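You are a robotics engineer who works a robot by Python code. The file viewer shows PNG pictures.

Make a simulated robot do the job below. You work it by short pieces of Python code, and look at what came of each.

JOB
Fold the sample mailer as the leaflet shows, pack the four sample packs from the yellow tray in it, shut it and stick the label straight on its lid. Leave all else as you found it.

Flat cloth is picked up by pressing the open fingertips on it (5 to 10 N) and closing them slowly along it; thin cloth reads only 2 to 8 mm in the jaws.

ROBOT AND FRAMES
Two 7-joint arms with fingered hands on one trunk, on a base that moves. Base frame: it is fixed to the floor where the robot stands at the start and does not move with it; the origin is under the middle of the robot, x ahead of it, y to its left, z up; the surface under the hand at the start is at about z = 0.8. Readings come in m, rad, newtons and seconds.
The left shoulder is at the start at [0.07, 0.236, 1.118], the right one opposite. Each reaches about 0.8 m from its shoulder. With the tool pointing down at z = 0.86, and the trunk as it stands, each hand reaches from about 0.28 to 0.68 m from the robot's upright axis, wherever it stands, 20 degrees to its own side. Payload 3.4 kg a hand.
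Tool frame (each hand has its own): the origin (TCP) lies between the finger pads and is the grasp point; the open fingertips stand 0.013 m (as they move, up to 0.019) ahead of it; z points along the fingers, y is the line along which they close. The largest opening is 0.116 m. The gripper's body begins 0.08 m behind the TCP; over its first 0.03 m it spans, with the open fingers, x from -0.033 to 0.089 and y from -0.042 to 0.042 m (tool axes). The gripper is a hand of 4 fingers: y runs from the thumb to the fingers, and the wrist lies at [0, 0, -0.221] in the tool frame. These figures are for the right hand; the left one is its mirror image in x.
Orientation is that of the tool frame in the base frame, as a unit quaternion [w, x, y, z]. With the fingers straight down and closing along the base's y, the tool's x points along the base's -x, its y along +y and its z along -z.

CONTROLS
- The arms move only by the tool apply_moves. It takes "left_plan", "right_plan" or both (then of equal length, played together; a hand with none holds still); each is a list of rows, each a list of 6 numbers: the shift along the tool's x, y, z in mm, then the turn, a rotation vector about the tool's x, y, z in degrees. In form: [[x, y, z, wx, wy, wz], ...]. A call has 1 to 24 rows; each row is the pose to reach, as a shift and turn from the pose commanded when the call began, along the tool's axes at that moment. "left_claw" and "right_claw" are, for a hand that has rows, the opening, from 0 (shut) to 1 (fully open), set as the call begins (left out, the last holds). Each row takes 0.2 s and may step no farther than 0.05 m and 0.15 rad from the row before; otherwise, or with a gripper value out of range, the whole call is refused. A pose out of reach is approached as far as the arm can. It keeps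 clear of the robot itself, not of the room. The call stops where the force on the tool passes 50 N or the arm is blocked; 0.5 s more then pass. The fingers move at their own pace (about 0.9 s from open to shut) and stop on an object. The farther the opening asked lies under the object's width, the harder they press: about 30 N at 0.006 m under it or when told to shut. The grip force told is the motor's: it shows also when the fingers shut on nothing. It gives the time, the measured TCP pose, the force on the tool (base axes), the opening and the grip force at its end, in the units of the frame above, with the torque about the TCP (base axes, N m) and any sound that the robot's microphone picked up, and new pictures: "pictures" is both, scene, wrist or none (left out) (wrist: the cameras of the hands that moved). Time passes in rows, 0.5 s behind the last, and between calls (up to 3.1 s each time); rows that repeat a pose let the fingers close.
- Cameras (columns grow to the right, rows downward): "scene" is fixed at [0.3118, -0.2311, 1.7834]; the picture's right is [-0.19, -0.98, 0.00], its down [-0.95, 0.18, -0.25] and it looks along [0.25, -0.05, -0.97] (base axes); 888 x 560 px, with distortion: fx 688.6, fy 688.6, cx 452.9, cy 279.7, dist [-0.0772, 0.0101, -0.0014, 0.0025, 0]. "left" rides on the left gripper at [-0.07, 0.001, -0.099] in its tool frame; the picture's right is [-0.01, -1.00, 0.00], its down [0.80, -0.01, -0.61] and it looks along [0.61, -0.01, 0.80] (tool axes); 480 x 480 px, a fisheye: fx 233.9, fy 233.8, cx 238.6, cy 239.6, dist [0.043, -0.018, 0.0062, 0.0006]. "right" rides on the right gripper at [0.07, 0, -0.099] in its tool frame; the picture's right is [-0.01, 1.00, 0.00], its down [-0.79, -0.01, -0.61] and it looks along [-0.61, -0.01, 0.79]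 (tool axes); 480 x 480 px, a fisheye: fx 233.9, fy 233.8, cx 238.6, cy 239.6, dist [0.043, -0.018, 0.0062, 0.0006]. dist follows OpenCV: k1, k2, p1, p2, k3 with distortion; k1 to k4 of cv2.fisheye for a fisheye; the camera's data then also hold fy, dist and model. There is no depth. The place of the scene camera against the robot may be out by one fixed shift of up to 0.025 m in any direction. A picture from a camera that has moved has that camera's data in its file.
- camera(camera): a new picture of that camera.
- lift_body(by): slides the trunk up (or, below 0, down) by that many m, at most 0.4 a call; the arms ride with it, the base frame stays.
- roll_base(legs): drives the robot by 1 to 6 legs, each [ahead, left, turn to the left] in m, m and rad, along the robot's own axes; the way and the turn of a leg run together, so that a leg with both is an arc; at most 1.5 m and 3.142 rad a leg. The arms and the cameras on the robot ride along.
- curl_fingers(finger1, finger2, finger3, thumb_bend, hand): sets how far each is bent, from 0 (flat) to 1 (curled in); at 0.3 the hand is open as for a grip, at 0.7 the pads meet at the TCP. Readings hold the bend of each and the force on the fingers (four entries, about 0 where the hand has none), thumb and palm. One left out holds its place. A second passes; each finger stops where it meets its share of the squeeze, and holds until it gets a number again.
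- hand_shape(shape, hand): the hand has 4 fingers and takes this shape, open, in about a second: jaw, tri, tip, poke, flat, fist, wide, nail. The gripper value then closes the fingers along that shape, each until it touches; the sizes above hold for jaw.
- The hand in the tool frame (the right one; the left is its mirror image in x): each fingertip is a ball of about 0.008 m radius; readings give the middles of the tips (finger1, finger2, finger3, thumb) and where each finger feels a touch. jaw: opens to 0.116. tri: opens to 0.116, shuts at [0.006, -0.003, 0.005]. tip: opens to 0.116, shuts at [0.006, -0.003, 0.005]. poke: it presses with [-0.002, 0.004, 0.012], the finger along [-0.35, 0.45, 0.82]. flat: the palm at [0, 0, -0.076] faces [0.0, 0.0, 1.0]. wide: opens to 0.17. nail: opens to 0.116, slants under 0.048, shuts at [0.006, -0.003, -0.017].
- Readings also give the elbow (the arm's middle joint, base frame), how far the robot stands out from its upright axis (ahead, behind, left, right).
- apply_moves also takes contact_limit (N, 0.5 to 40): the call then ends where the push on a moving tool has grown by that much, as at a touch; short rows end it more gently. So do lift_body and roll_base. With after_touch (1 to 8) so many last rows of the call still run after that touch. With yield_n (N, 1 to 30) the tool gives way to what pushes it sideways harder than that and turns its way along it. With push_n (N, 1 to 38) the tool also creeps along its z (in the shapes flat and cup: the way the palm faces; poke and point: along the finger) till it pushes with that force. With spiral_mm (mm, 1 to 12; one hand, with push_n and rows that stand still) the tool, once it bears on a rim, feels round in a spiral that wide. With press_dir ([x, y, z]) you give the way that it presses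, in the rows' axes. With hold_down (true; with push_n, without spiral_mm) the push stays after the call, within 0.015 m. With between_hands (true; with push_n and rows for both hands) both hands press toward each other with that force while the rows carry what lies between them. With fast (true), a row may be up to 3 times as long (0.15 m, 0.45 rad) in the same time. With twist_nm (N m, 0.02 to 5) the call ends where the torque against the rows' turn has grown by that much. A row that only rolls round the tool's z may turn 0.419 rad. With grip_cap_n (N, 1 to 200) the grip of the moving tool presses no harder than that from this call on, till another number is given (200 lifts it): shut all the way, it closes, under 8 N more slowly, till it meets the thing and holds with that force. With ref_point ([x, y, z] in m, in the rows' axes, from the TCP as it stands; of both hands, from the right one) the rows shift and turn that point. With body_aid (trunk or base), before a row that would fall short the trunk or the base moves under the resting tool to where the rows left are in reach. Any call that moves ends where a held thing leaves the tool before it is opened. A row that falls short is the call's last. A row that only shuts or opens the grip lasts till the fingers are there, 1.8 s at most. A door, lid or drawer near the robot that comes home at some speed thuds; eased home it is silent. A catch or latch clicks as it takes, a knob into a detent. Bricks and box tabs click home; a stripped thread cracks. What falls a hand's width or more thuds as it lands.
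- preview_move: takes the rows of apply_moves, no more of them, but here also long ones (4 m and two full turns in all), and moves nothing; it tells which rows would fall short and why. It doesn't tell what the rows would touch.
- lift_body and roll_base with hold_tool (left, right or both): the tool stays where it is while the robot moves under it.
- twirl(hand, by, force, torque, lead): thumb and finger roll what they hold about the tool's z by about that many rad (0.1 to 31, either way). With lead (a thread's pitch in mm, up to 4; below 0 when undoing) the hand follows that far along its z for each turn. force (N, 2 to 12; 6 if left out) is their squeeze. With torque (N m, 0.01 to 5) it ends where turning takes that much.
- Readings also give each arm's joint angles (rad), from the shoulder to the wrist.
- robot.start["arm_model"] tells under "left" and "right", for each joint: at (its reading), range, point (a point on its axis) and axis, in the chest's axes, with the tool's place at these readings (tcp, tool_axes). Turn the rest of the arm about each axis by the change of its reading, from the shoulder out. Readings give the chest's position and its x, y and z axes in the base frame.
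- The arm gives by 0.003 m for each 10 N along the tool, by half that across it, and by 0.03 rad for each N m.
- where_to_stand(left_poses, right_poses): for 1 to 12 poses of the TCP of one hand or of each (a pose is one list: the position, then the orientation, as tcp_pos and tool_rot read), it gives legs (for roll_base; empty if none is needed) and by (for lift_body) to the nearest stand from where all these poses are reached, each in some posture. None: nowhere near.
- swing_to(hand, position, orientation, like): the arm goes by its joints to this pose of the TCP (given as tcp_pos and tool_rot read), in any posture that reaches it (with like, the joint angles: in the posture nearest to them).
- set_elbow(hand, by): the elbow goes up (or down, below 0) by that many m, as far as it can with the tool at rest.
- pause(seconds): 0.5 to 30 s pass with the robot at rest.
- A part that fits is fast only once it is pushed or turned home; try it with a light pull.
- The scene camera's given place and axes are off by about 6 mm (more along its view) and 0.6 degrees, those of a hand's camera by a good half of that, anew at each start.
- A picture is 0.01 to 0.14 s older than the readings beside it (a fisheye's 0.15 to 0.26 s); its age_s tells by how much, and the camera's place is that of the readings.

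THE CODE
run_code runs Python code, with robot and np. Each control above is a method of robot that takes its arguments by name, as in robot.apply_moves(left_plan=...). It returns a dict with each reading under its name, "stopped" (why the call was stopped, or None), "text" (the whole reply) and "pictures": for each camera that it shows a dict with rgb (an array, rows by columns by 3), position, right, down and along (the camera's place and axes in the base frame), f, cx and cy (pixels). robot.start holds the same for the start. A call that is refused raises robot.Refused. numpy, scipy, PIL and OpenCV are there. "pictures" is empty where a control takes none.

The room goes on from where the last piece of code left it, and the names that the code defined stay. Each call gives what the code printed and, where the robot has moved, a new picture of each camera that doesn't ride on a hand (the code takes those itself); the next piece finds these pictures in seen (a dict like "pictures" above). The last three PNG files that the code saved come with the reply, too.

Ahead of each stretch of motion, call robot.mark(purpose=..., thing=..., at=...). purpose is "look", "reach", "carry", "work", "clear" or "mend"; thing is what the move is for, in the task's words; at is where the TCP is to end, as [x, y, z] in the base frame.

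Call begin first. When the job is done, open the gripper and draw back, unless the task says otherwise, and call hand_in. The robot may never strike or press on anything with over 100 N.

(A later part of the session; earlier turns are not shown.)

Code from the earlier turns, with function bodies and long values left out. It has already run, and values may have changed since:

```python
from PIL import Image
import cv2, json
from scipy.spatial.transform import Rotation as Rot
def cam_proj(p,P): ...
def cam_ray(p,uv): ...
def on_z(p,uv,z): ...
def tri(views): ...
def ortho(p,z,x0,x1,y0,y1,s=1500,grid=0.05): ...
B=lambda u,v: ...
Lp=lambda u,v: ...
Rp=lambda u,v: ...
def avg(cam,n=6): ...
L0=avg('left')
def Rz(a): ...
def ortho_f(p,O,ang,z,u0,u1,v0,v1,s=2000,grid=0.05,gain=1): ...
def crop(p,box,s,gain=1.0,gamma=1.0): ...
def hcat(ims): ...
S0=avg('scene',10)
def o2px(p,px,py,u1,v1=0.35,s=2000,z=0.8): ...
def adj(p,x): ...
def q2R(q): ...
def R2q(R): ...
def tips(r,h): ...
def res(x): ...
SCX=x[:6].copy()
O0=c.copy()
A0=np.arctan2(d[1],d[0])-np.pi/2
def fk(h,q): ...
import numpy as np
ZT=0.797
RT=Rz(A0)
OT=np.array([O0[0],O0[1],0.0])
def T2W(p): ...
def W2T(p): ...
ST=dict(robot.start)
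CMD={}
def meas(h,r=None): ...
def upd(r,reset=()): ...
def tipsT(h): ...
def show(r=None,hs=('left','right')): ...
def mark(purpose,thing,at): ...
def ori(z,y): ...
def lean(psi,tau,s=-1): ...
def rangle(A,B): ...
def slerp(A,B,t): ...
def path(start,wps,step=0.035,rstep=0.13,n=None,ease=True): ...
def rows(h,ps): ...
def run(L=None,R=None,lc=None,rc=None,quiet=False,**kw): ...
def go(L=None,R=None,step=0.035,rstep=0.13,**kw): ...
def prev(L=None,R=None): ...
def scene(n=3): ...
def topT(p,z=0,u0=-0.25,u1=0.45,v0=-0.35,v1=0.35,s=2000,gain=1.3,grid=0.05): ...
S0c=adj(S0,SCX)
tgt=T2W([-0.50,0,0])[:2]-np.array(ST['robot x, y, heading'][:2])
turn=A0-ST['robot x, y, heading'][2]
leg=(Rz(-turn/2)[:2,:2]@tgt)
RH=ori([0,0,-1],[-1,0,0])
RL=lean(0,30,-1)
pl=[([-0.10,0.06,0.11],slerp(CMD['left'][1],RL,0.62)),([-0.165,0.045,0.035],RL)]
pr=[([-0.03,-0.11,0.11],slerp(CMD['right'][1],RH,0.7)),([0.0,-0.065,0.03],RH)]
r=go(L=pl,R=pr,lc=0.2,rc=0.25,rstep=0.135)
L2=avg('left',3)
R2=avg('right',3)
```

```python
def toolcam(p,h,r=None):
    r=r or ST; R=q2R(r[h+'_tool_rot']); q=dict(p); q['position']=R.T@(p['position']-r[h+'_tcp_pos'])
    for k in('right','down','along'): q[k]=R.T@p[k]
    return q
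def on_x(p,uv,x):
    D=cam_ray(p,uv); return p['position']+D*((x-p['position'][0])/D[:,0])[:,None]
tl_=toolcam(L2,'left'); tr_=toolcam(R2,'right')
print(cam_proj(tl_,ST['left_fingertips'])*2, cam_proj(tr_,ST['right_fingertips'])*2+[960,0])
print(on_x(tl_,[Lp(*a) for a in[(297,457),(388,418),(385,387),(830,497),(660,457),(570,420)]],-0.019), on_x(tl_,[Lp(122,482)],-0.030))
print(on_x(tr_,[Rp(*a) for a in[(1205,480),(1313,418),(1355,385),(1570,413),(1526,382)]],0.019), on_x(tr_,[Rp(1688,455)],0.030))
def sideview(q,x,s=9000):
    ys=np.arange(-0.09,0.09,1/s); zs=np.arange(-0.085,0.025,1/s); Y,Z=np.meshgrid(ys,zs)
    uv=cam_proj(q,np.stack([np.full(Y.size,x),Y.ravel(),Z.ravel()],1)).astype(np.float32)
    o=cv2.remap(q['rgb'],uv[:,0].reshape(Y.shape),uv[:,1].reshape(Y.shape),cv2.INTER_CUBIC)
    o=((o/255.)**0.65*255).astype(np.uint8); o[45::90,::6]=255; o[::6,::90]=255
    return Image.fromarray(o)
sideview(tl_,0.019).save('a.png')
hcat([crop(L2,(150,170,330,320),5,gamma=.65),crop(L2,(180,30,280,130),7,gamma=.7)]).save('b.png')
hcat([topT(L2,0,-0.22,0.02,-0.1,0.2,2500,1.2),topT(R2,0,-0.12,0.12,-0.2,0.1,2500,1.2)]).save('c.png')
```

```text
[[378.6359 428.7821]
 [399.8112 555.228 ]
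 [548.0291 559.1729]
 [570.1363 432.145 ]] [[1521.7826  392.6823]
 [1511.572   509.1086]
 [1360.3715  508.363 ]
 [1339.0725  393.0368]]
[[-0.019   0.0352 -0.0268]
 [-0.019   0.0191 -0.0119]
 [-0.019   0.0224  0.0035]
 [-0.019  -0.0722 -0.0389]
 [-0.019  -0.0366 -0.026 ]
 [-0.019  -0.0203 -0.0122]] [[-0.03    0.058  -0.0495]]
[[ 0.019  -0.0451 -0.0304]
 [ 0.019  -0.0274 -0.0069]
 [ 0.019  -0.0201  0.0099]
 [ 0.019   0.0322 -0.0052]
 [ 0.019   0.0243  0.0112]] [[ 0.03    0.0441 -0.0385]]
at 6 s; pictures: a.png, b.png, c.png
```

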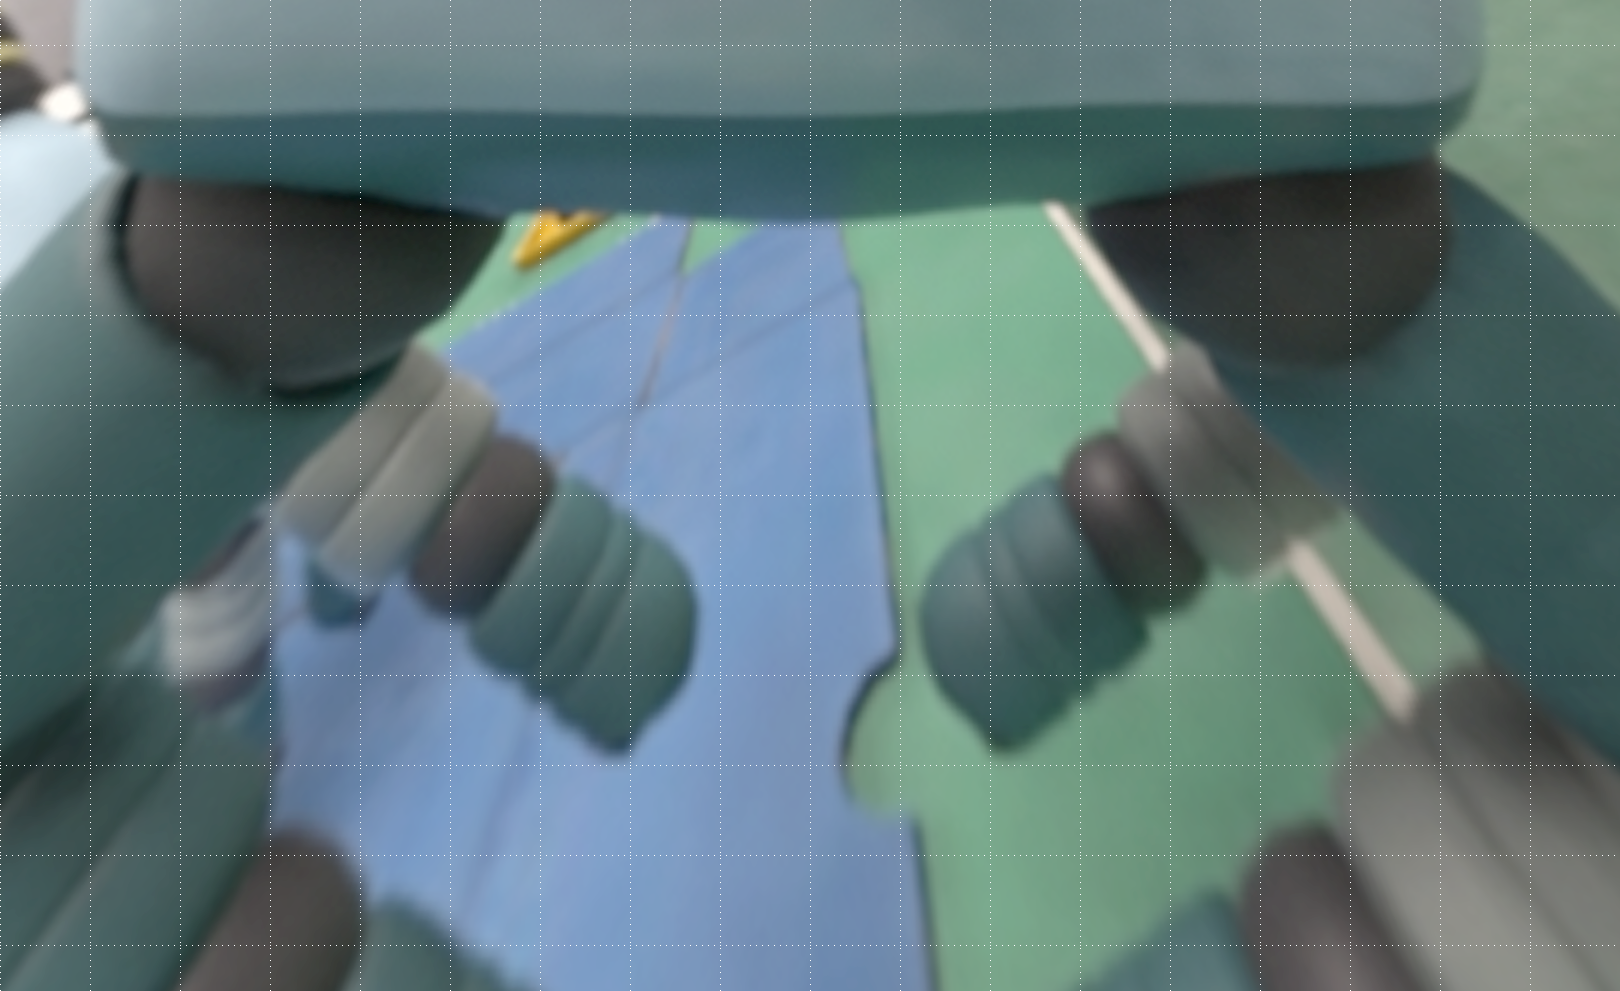

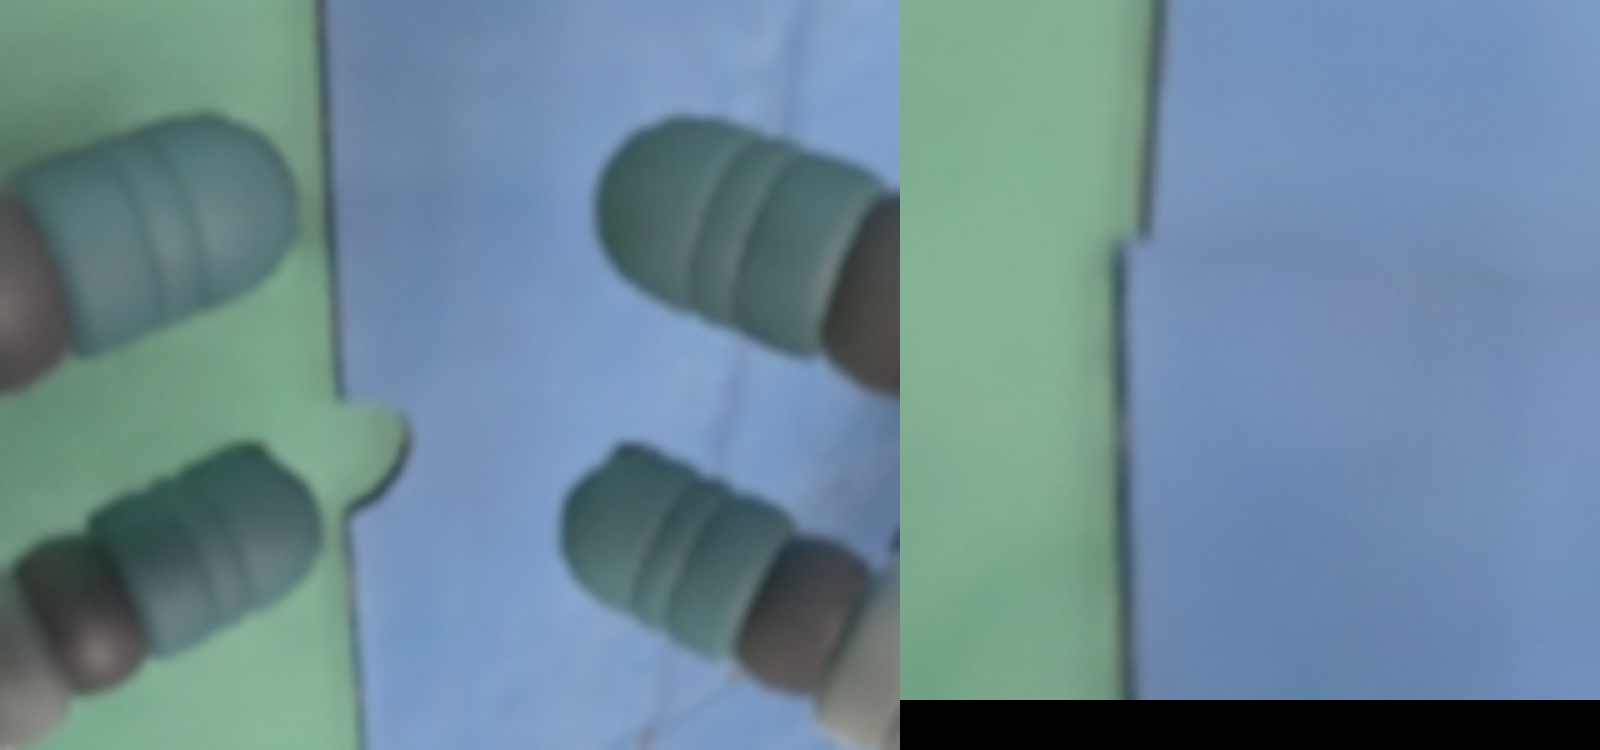

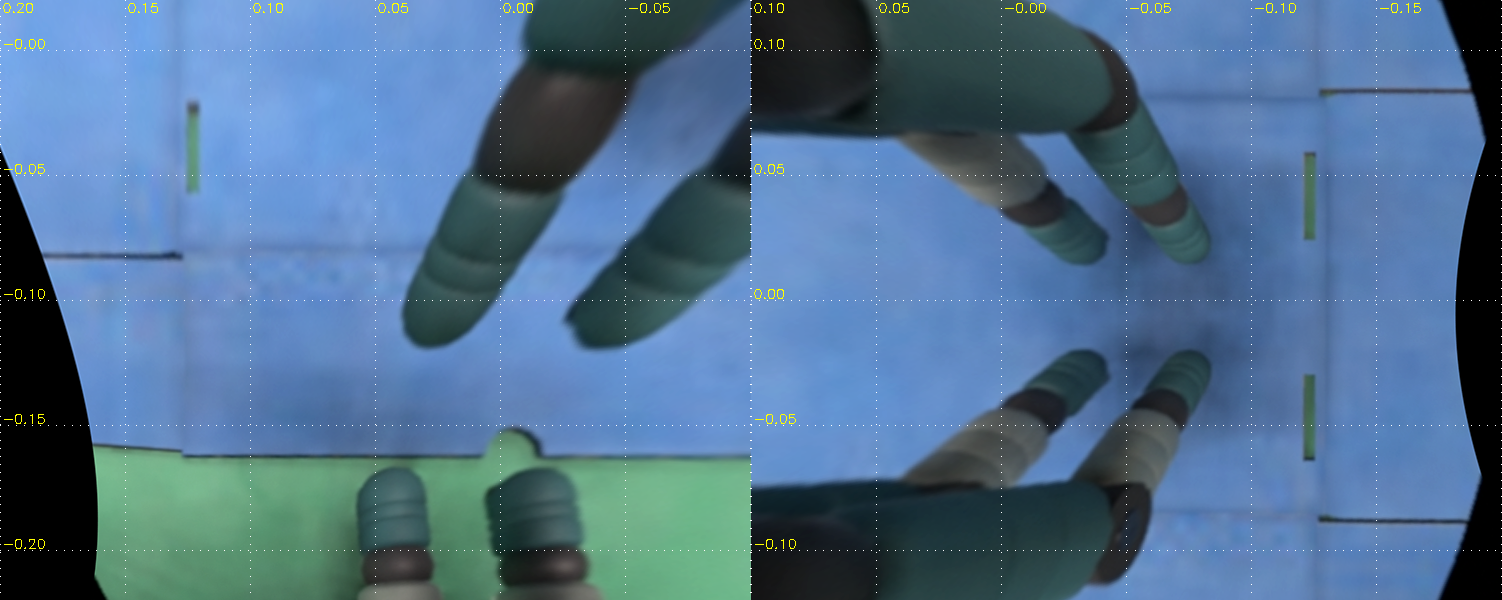

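```python
RL=lean(0,10,-1)
def tcp_for(R,target,off): return np.array(target,float)-R@np.array(off,float)
OFFN=np.array([0,0.0197,-0.017])
mark('reach','mailer base and front wall',[0.0,-0.065,0.014])
r=go(L=[(tcp_for(RL,[-0.176,0.045,0.022],OFFN),RL)],R=[([0,-0.065,0.023],RH)],quiet=True)
r=run(R=[(np.array([0,-0.065,z]),RH) for z in np.arange(0.021,0.004,-0.002)],contact_limit=5)
print(r['text']); print(tipsT('right'))
r=run(L=[(tcp_for(RL,[-0.176,0.045,z],OFFN),RL) for z in np.arange(0.020,0.001,-0.0015)],contact_limit=2)
print(r['text']); print(tipsT('left'))
```

```text
{'stopped': "stopped in row 4 (right hand): the force on the tool changed by as much as was asked; the commanded pose now lies on the row's line, as far along as the tool got", 'time': 9.5, "right joints allow a turn about the tool's z of": [5.411, -0.873], 'stopped in row 4 (right hand)': "the force on the tool changed by as much as was asked; the commanded pose now lies on the row's line, as far along as the tool got"}
right p [-0.002  -0.064   0.0196] z [ 0. -0. -1.] y [-1.  0. -0.] F [-0.4 -0.9 -0.1] w 0.0302 g 0.0 ff [0.0, 0.0, 0.0, 0.0, 0.5, 0.0] err [0. 0. 0.]
   q [1.3, 0.396, -1.45, 1.484, 1.316, -1.562, -2.072] elb [-0.177 -0.314  0.255]
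time: 9.5
left_tcp_pos: [0.4198, 0.0049, 0.8034]
left_tool_rot: [0.052, -0.605, 0.791, -0.069]
left_contact_force: [0.2, -0.4, -0.5]
left_torque: [-0.02, 0.0, 0.01]
left_gripper_width: 0.0237
left_grasp_force: 0.2
left_shape: nail
left_bend: [0.67, 0.67, 0.67, 0.48]
left_finger forces: [0.1, 0.0, 0.1, 0.0, 0.1, 0.1]
left_fingertips: [[-0.0194, 0.0201, -0.0173], [0.019, 0.0194, -0.0166], [0.0193, -0.0189, -0.0174], [-0.0187, -0.0197, -0.017]]
left_joint angles: [1.199, 0.543, -1.581, 2.208, -2.124, 1.613, 1.662]
left_elbow: [0.4618, 0.3078, 1.0283]
right_tcp_pos: [0.5386, -0.1419, 0.8166]
right_tool_rot: [-0.001, -0.607, 0.795, -0.002]
right_contact_force: [-0.6, -0.8, -0.1]
right_torque: [-0.01, -0.02, 0.01]
right_gripper_width: 0.0302
right_grasp_force: 0.0
right_shape: jaw
right_bend: [0.6, 0.6, 0.6, 0.6]
right_finger forces: [0.0, 0.0, 0.0, 0.0, 0.5, 0.0]
right_fingertips: [[0.0188, 0.0215, 0.0034], [-0.0186, 0.0216, 0.0043], [-0.0191, -0.0229, 0.0041], [0.0192, -0.0232, 0.0048]]
right_touch: [-, -, -, [0.0171, -0.0247, 0.014]]
right_joint angles: [1.3, 0.396, -1.45, 1.484, 1.316, -1.562, -2.072]
right_elbow: [0.3043, -0.338, 1.0523]
right joints allow a turn about the tool's z of: [5.411, -0.873]
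trunk travel left (down, up): [-0.623, 0.317]
robot x, y, heading: [0.0747, 0.055, -0.269]
stands out: [0.557, 0.263, 0.409, 0.382]
chest position: [0.0802, 0.05, 1.1159]
chest axes: [[0.9636, -0.2675, -0.0029], [0.2675, 0.9636, 0.0], [0.0028, -0.0007, 1.0]]
stopped in row 4 (right hand): the force on the tool changed by as much as was asked; the commanded pose now lies on the row's line, as far along as the tool got
[[-0.0235 -0.0827  0.0162]
 [-0.0235 -0.0453  0.0152]
 [ 0.021  -0.0449  0.0155]
 [ 0.0212 -0.0832  0.0149]]
{'stopped': "stopped in row 8 (left hand): the force on the tool changed by as much as was asked; the commanded pose now lies on the row's line, as far along as the tool got", 'time': 11.7, "left joints allow a turn about the tool's z of": [4.887, -1.745], 'stopped in row 8 (left hand)': "the force on the tool changed by as much as was asked; the commanded pose now lies on the row's line, as far along as the tool got"}
left p [-0.1567  0.0471 -0.0014] z [ 0.17 -0.   -0.99] y [-0.99  0.   -0.17] F [0.  0.2 1.8] w 0.0234 g 0.0 ff [0.6, 0.7, 0.0, 0.0, 0.0, 0.0] err [0. 0. 0.]
   q [1.183, 0.543, -1.599, 2.196, -2.15, 1.595, 1.658] elb [-0.197  0.352  0.228]
time: 11.7
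left_tcp_pos: [0.4182, 0.0057, 0.7956]
left_tool_rot: [0.051, -0.605, 0.791, -0.069]
left_contact_force: [0.1, 0.2, 1.8]
left_torque: [0.02, 0.0, -0.01]
left_gripper_width: 0.0234
left_grasp_force: 0.0
left_shape: nail
left_bend: [0.67, 0.67, 0.67, 0.48]
left_finger forces: [0.6, 0.7, 0.0, 0.0, 0.0, 0.0]
left_fingertips: [[-0.0195, 0.0194, -0.0182], [0.0193, 0.0186, -0.018], [0.0193, -0.0189, -0.0174], [-0.0187, -0.0197, -0.017]]
left_touch: [[-0.0204, 0.0167, -0.009], [0.0184, 0.0178, -0.0089], -, -]
left_joint angles: [1.183, 0.543, -1.599, 2.196, -2.15, 1.595, 1.658]
left_elbow: [0.4586, 0.3106, 1.0246]
right_tcp_pos: [0.5387, -0.1419, 0.8171]
right_tool_rot: [-0.001, -0.607, 0.795, -0.001]
right_contact_force: [-0.5, -0.1, 0.5]
right_torque: [0.01, -0.01, -0.02]
right_gripper_width: 0.0286
right_grasp_force: 0.1
right_shape: jaw
right_bend: [0.6, 0.6, 0.6, 0.6]
right_finger forces: [0.0, 0.3, 0.1, 0.1, 0.0, 0.1]
right_fingertips: [[0.019, 0.0222, 0.005], [-0.0195, 0.0219, 0.0054], [-0.0191, -0.0229, 0.0041], [0.0192, -0.0232, 0.0048]]
right_joint angles: [1.3, 0.396, -1.45, 1.482, 1.318, -1.562, -2.073]
right_elbow: [0.3043, -0.338, 1.0523]
left joints allow a turn about the tool's z of: [4.887, -1.745]
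trunk travel left (down, up): [-0.623, 0.317]
robot x, y, heading: [0.0747, 0.055, -0.269]
stands out: [0.557, 0.263, 0.41, 0.382]
chest position: [0.08, 0.05, 1.116]
chest axes: [[0.9635, -0.2676, -0.0028], [0.2676, 0.9635, -0.0001], [0.0027, -0.0007, 1.0]]
stopped in row 8 (left hand): the force on the tool changed by as much as was asked; the commanded pose now lies on the row's line, as far along as the tool got
[[-0.1789  0.0667  0.0132]
 [-0.1782  0.0279  0.0132]
 [-0.1411  0.0279  0.019 ]
 [-0.1402  0.0659  0.0187]]
at 12 s; pictures: scene
```

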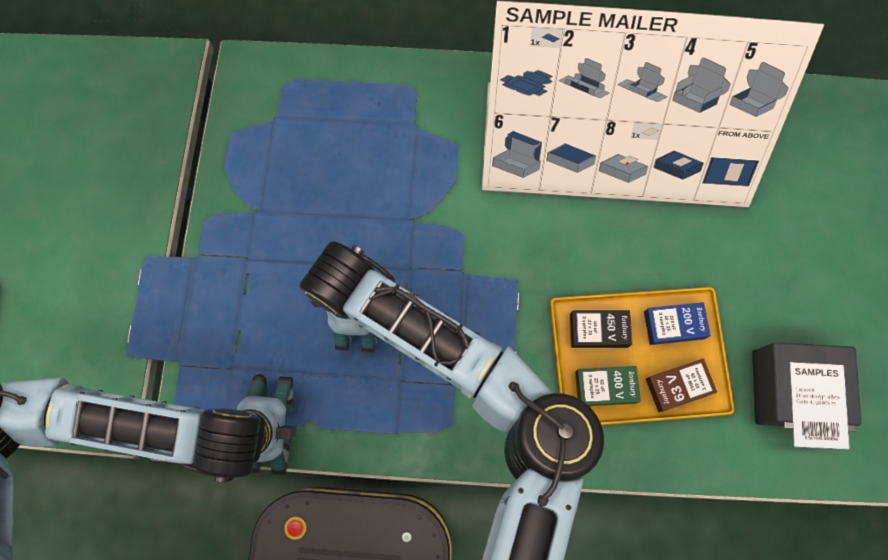

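```python
mark('work','mailer base (hold down)',CMD['right'][0])
r=run(R=[CMD['right']]*5,push_n=9,hold_down=True)
print(ST['right_fingertips'],ST.get('right_touch'))
p0=CMD['left'][0].copy()
mark('work','mailer front wall',p0+[0.016,0,0])
r=run(L=[(p0+[d,0,0],RL) for d in np.arange(0.003,0.0181,0.003)],contact_limit=4)
print(r['text']); print(tipsT('left'))
L3=avg('left',3)
crop(L3,(0,0,480,480),2.5,gamma=.8).save('w.png')
```

```text
{'stopped': None, 'time': 13.3, "right joints allow a turn about the tool's z of": [5.411, -0.873]}
right p [-0.0021 -0.0639  0.0195] z [ 0.  0. -1.] y [-1.  0.  0.] F [-0.6 -1.5  9.3] w 0.0294 g 0.1 ff [0.6, 5.7, 0.1, 0.0, 2.1, 0.1] err [0. 0. 0.]
   q [1.299, 0.394, -1.449, 1.475, 1.318, -1.56, -2.08] elb [-0.172 -0.317  0.25 ]
[[0.02, 0.022, 0.0043], [-0.0195, 0.0219, 0.0054], [-0.0182, -0.0231, 0.0038], [0.0188, -0.022, 0.0052]] [[0.0181, 0.0235, 0.014], [-0.0192, 0.0247, 0.0135], None, [0.0189, -0.0243, 0.0142]]
{'stopped': "stopped in row 6 (left hand): the force on the tool changed by as much as was asked; the commanded pose now lies on the row's line, as far along as the tool got", 'time': 15.2, "left joints allow a turn about the tool's z of": [4.887, -1.745], 'stopped in row 6 (left hand)': "the force on the tool changed by as much as was asked; the commanded pose now lies on the row's line, as far along as the tool got"}
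left p [-0.1442  0.0467 -0.0007] z [ 0.17 -0.   -0.99] y [-0.99  0.   -0.17] F [-0.9 -0.   0.6] w 0.0236 g 0.1 ff [1.3, 0.3, 0.1, 0.0, 0.0, 0.0] err [0. 0. 0.]
   q [1.192, 0.539, -1.583, 2.154, -2.133, 1.585, 1.62] elb [-0.194  0.352  0.225]
time: 15.2
left_tcp_pos: [0.4302, 0.002, 0.7963]
left_tool_rot: [0.052, -0.605, 0.791, -0.069]
left_contact_force: [-0.9, 0.2, 0.6]
left_torque: [-0.02, -0.01, 0.03]
left_gripper_width: 0.0236
left_grasp_force: 0.1
left_shape: nail
left_bend: [0.67, 0.67, 0.67, 0.48]
left_finger forces: [1.3, 0.3, 0.1, 0.0, 0.0, 0.0]
left_fingertips: [[-0.0185, 0.0191, -0.0166], [0.0192, 0.0192, -0.0172], [0.0193, -0.0189, -0.0174], [-0.0187, -0.0197, -0.017]]
left_touch: [[-0.0166, 0.0167, -0.0084], -, -, -]
left_joint angles: [1.192, 0.539, -1.583, 2.154, -2.133, 1.585, 1.62]
left_elbow: [0.4614, 0.31, 1.0222]
right_tcp_pos: [0.5387, -0.1415, 0.8166]
right_tool_rot: [-0.002, -0.607, 0.795, -0.001]
right_contact_force: [0.2, -0.5, 8.8]
right_still pressing with: 9
right_torque: [-0.07, 0.13, -0.04]
right_gripper_width: 0.0289
right_grasp_force: 0.1
right_shape: jaw
right_bend: [0.6, 0.6, 0.6, 0.6]
right_finger forces: [6.2, 0.9, 0.0, 0.0, 1.3, 0.1]
right_fingertips: [[0.0186, 0.0213, 0.0057], [-0.0195, 0.0219, 0.0054], [-0.0182, -0.0231, 0.0038], [0.0189, -0.023, 0.0051]]
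right_touch: [[0.0186, 0.0244, 0.0133], [-0.0204, 0.0232, 0.0143], -, [0.0177, -0.0248, 0.0143]]
right_joint angles: [1.299, 0.393, -1.45, 1.475, 1.316, -1.562, -2.077]
right_elbow: [0.3088, -0.3417, 1.0469]
left joints allow a turn about the tool's z of: [4.887, -1.745]
trunk travel left (down, up): [-0.623, 0.317]
robot x, y, heading: [0.0747, 0.055, -0.269]
stands out: [0.557, 0.263, 0.409, 0.381]
chest position: [0.0785, 0.05, 1.1163]
chest axes: [[0.9635, -0.2675, -0.0018], [0.2675, 0.9635, -0.0002], [0.0018, -0.0003, 1.0]]
stopped in row 6 (left hand): the force on the tool changed by as much as was asked; the commanded pose now lies on the row's line, as far along as the tool got
[[-0.1658  0.0652  0.0123]
 [-0.1661  0.0275  0.013 ]
 [-0.1286  0.0274  0.0197]
 [-0.1277  0.0654  0.0194]]
at 15 s; pictures: scene, w.png
```

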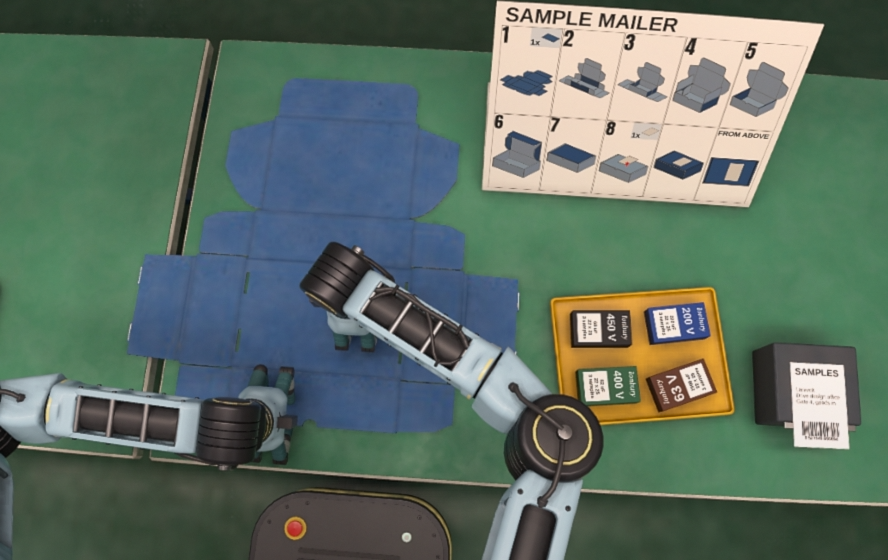

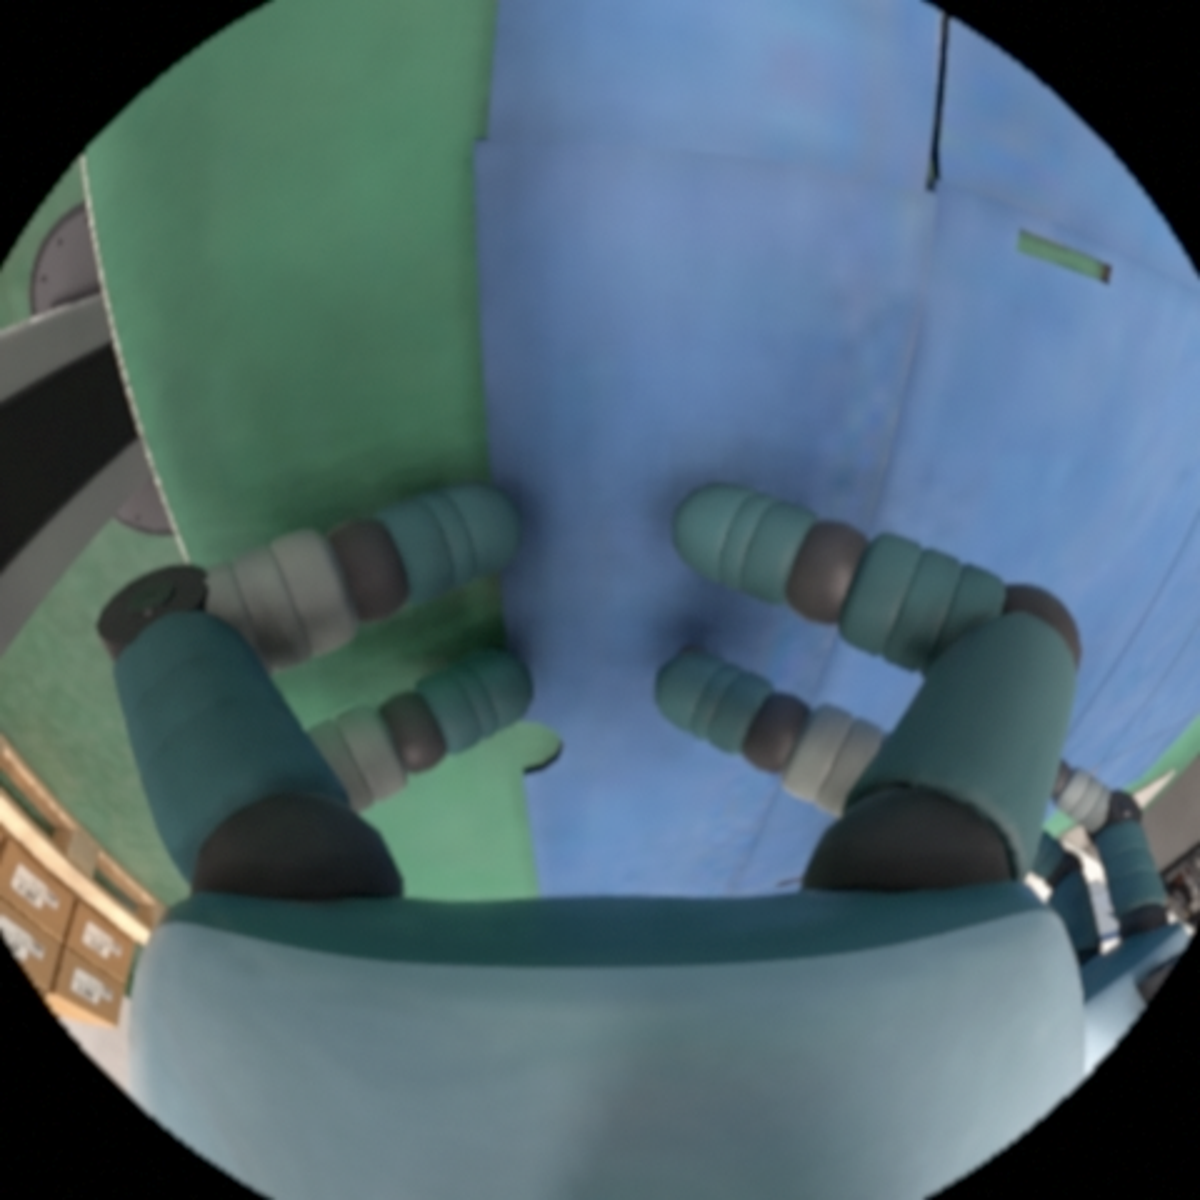

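```python
p0=CMD['left'][0].copy(); r0=0.079
arc=lambda th:p0+np.array([r0*(1-np.cos(np.radians(th))),0,r0*np.sin(np.radians(th))])
ths=[0,0,0.7,1.7,3,5,7.5,10.5,14,18,22]
mark('work','mailer front wall',arc(22))
pd=[float(a) for a in CMD['left'][1].T@np.array([1,0,0.])]
r=run(L=[(arc(t),RL) for t in ths],push_n=3,press_dir=pd)
print(r['text']); print(tipsT('left'),arc(22))
L3=avg('left',3)
crop(L3,(0,0,480,480),2.5,gamma=.8).save('w.png')
```

```text
{'stopped': None, 'time': 17.9, "left joints allow a turn about the tool's z of": [4.712, -1.745]}
left p [-0.1338  0.047   0.0271] z [ 0.17 -0.   -0.99] y [-0.99  0.   -0.17] F [-0.3 -0.3 -0.3] w 0.0235 g 0.0 ff [0.0, 0.1, 0.0, 0.2, 0.0, 0.0] err [0. 0. 0.]
   q [1.237, 0.538, -1.522, 2.154, -2.053, 1.628, 1.597] elb [-0.19   0.351  0.241]
time: 17.9
left_tcp_pos: [0.4403, -0.0004, 0.8241]
left_tool_rot: [0.052, -0.605, 0.791, -0.069]
left_contact_force: [-0.4, -0.2, -0.3]
left_torque: [-0.02, 0.02, 0.01]
left_gripper_width: 0.0235
left_grasp_force: 0.0
left_shape: nail
left_bend: [0.66, 0.67, 0.67, 0.48]
left_finger forces: [0.0, 0.1, 0.0, 0.2, 0.0, 0.0]
left_fingertips: [[-0.0187, 0.0201, -0.018], [0.0187, 0.0188, -0.0174], [0.0193, -0.0189, -0.0174], [-0.0187, -0.0197, -0.017]]
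left_joint angles: [1.237, 0.538, -1.522, 2.154, -2.053, 1.628, 1.597]
left_elbow: [0.4656, 0.3081, 1.0379]
right_tcp_pos: [0.5389, -0.1415, 0.8167]
right_tool_rot: [-0.002, -0.607, 0.795, -0.002]
right_contact_force: [0.6, -0.1, 8.3]
right_still pressing with: 9
right_torque: [-0.03, 0.18, -0.02]
right_gripper_width: 0.0289
right_grasp_force: 0.1
right_shape: jaw
right_bend: [0.6, 0.6, 0.6, 0.6]
right_finger forces: [5.3, 2.6, 0.5, 0.0, 0.4, 0.1]
right_fingertips: [[0.0193, 0.0232, 0.0048], [-0.0195, 0.0219, 0.0054], [-0.0182, -0.0229, 0.0041], [0.0189, -0.023, 0.0051]]
right_touch: [[0.0189, 0.0252, 0.0148], [-0.0199, 0.0237, 0.0142], [-0.021, -0.0246, 0.0148], [0.0153, -0.0249, 0.0139]]
right_joint angles: [1.299, 0.391, -1.449, 1.473, 1.318, -1.564, -2.077]
right_elbow: [0.307, -0.3385, 1.0462]
left joints allow a turn about the tool's z of: [4.712, -1.745]
trunk travel left (down, up): [-0.623, 0.317]
robot x, y, heading: [0.0747, 0.055, -0.269]
stands out: [0.557, 0.263, 0.41, 0.38]
chest position: [0.0787, 0.0498, 1.1163]
chest axes: [[0.9635, -0.2675, -0.0021], [0.2675, 0.9635, 0.0], [0.002, -0.0005, 1.0]]
[[-0.1567  0.0658  0.0413]
 [-0.1553  0.0284  0.041 ]
 [-0.1182  0.0277  0.0475]
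 [-0.1173  0.0657  0.0472]] [-0.1384  0.0467  0.0289]
at 18 s; pictures: scene, w.png
```

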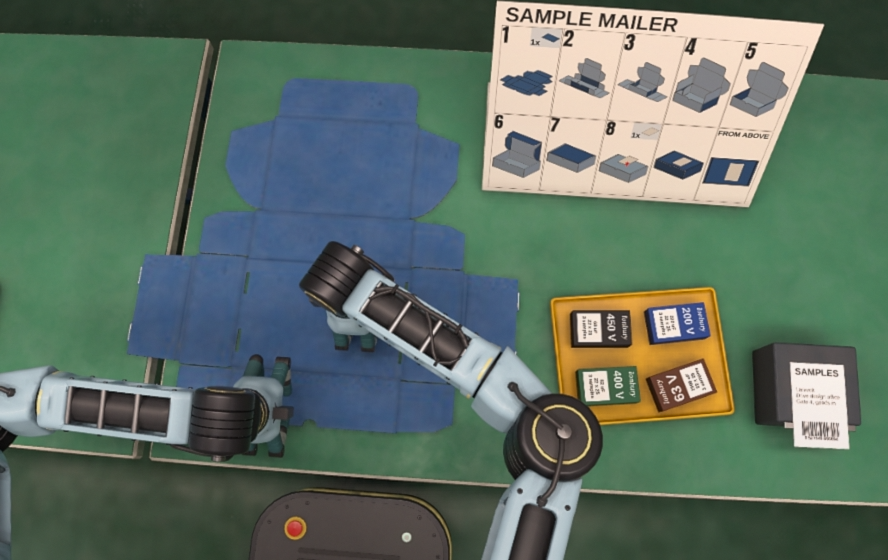

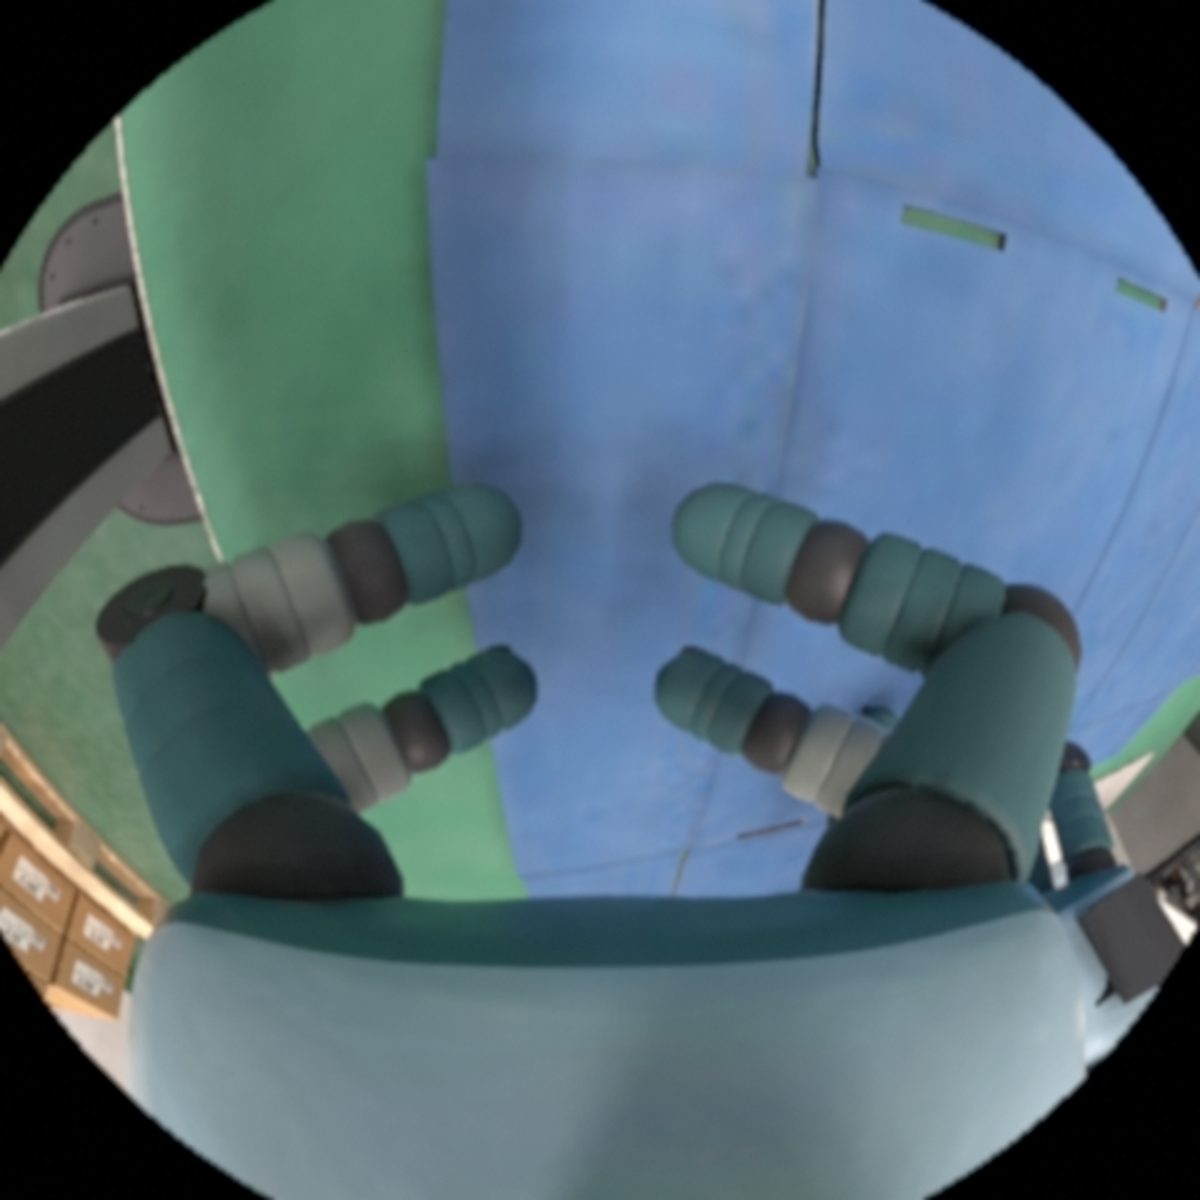

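```python
ZT=0.801
for h in CMD: CMD[h]=meas(h)
RD=ori([0,0,-1],[0,1,0])
RLs=lean(-80,68,-1)
wl=[([-0.11,0.10,0.08],slerp(CMD['left'][1],RLs,0.25)),([0.0,0.24,0.11],slerp(CMD['left'][1],RLs,0.8)),([0.06,0.27,0.095],RLs)]
wr=[([-0.003,-0.062,0.04],RH),([-0.02,-0.04,0.04],slerp(RH,RD,0.4)),([-0.048,0.0,0.028],RD)]
prev(L=wl,R=wr)
prev(R=[([-0.048,0.0,0.02],RD),([-0.2255,0,0.02],RD),([-0.229,0,0.02],Rot.from_rotvec([0,-np.radians(10),0]).as_matrix()@RD)])
# robot column position from the hand pictures
print(W2T(on_z(L0,Lp(520,700),0.8)[0]),W2T(L0['position']))
S3=scene(); topT(S3,0.002,-0.27,0.45).save('a.png')
```

```text
every row is in reach
left fingertips at the last pose, as now bent (base frame): [[0.707, 0.187, 0.888], [0.669, 0.189, 0.888], [0.667, 0.174, 0.923], [0.705, 0.171, 0.924]]
right fingertips at the last pose, as now bent (base frame): [[0.498, -0.042, 0.82], [0.535, -0.053, 0.82], [0.523, -0.096, 0.82], [0.486, -0.086, 0.82]]
right hand would fall short: row 2, 3 (row 2: the arm would meet the other arm; short by 0.117 m and 0.0 rad; another posture of the arm reaches the last pose; with body_aid the robot looks for a place from which the rows are in reach)
right fingertips at the last pose, as now bent (base frame): [[0.325, 0.005, 0.809], [0.36, -0.006, 0.815], [0.349, -0.049, 0.815], [0.313, -0.039, 0.808]]
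[-0.5865 -0.0599 -0.001 ] [-0.005   0.1651  0.2987]
at 18 s; pictures: scene, a.png
```

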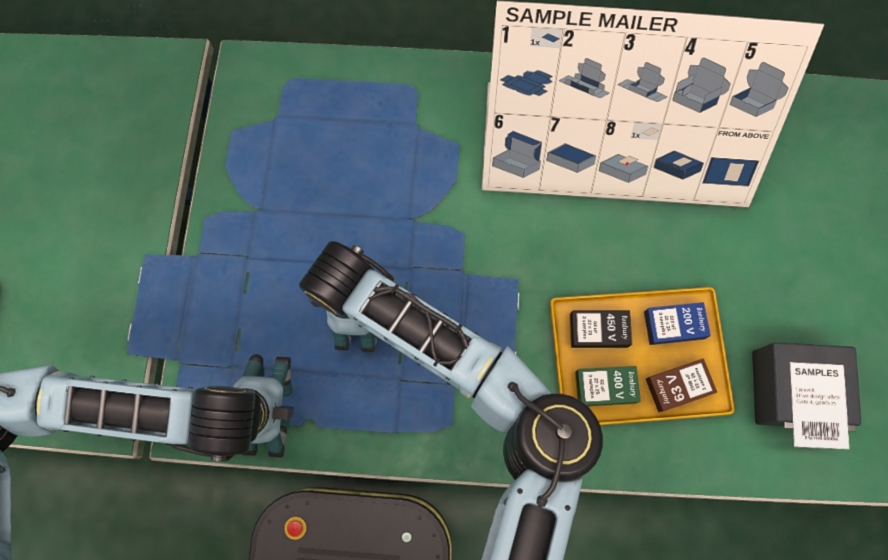

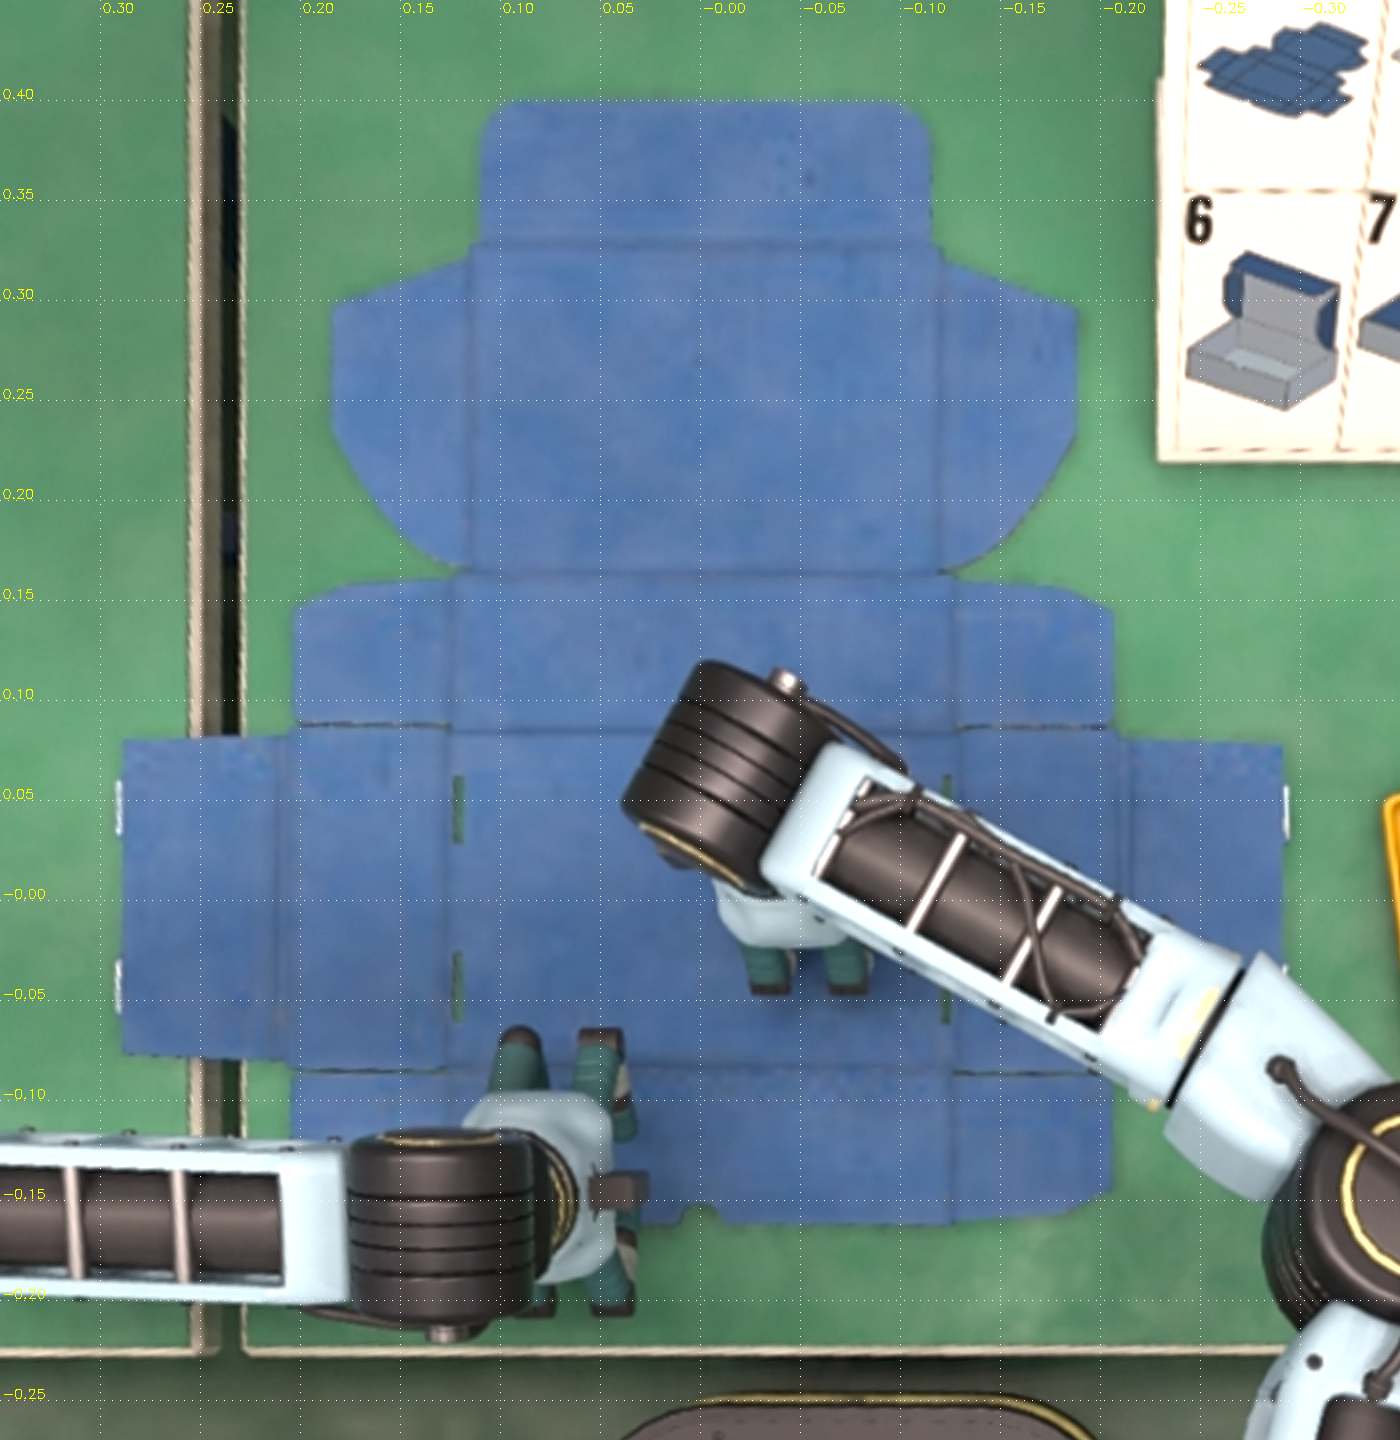

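```python
PL=path(CMD['left'],wl,0.04,0.135); 
PR0=path(CMD['right'],wr[:1],0.012,0.135); PR1=path(PR0[-1],wr[1:],0.03,0.135)
print(len(PL),len(PR0),len(PR1))
PR=PR0+[PR0[-1]]*max(2,len(PL)-len(PR0)-len(PR1))+PR1
mark('mend','mailer blank (regrip to slide it to the bench edge)',[-0.048,0,0.028])
r=run(L=PL,R=PR,lc=0.7,rc=0.8)
print(ST['left_fingertips'],ST['right_fingertips']); print(tipsT('left'),tipsT('right'))
L2=avg('left',2);R2=avg('right',2)
hcat([crop(L2,(0,0,480,480),2),crop(R2,(0,0,480,480),2)]).save('w.png')
```

```text
14 4 13
{'stopped': None, 'time': 22.9, "left joints allow a turn about the tool's z of": [1.396, -4.887], "right joints allow a turn about the tool's z of": [3.491, -2.618]}
left p [0.0598 0.272  0.1007] z [ 0.17 -0.91 -0.38] y [-0.06  0.37 -0.93] F [-0.6  0.7  0.1] w 0.0803 g 0.1 ff [0.1, 0.0, 0.0, 0.1, 0.0, 0.1] err [-0.2  2.   5.7]
   q [1.087, 1.037, -1.244, 1.103, -0.522, 1.285, -1.679] elb [-0.278  0.457  0.248]
right p [-0.0494 -0.0012  0.0245] z [ 0.    0.01 -1.  ] y [-0.    1.    0.01] F [-0.6 -0.8 -0.4] w 0.0921 g 0.1 ff [0.0, 0.0, 0.0, 0.0, 0.1, 0.1] err [-1.4 -1.2 -3.5]
   q [1.192, 0.265, -1.344, 1.576, 1.201, -1.679, -0.332] elb [-0.175 -0.282  0.222]
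[[-0.0189, 0.0493, 0.0038], [0.0187, 0.048, 0.0051], [0.0196, -0.0485, 0.0054], [-0.0188, -0.0487, 0.0039]] [[0.0188, 0.0551, 0.0043], [-0.0189, 0.0539, 0.005], [-0.0194, -0.0549, 0.0049], [0.0189, -0.054, 0.0036]]
[[0.0762 0.2902 0.0538]
 [0.0395 0.2819 0.0541]
 [0.0443 0.2455 0.1434]
 [0.0818 0.2536 0.1445]] [[-0.0682  0.0539  0.0206]
 [-0.0305  0.0527  0.02  ]
 [-0.0299 -0.0561  0.0192]
 [-0.0682 -0.0552  0.0204]]
at 23 s; pictures: scene, w.png
```

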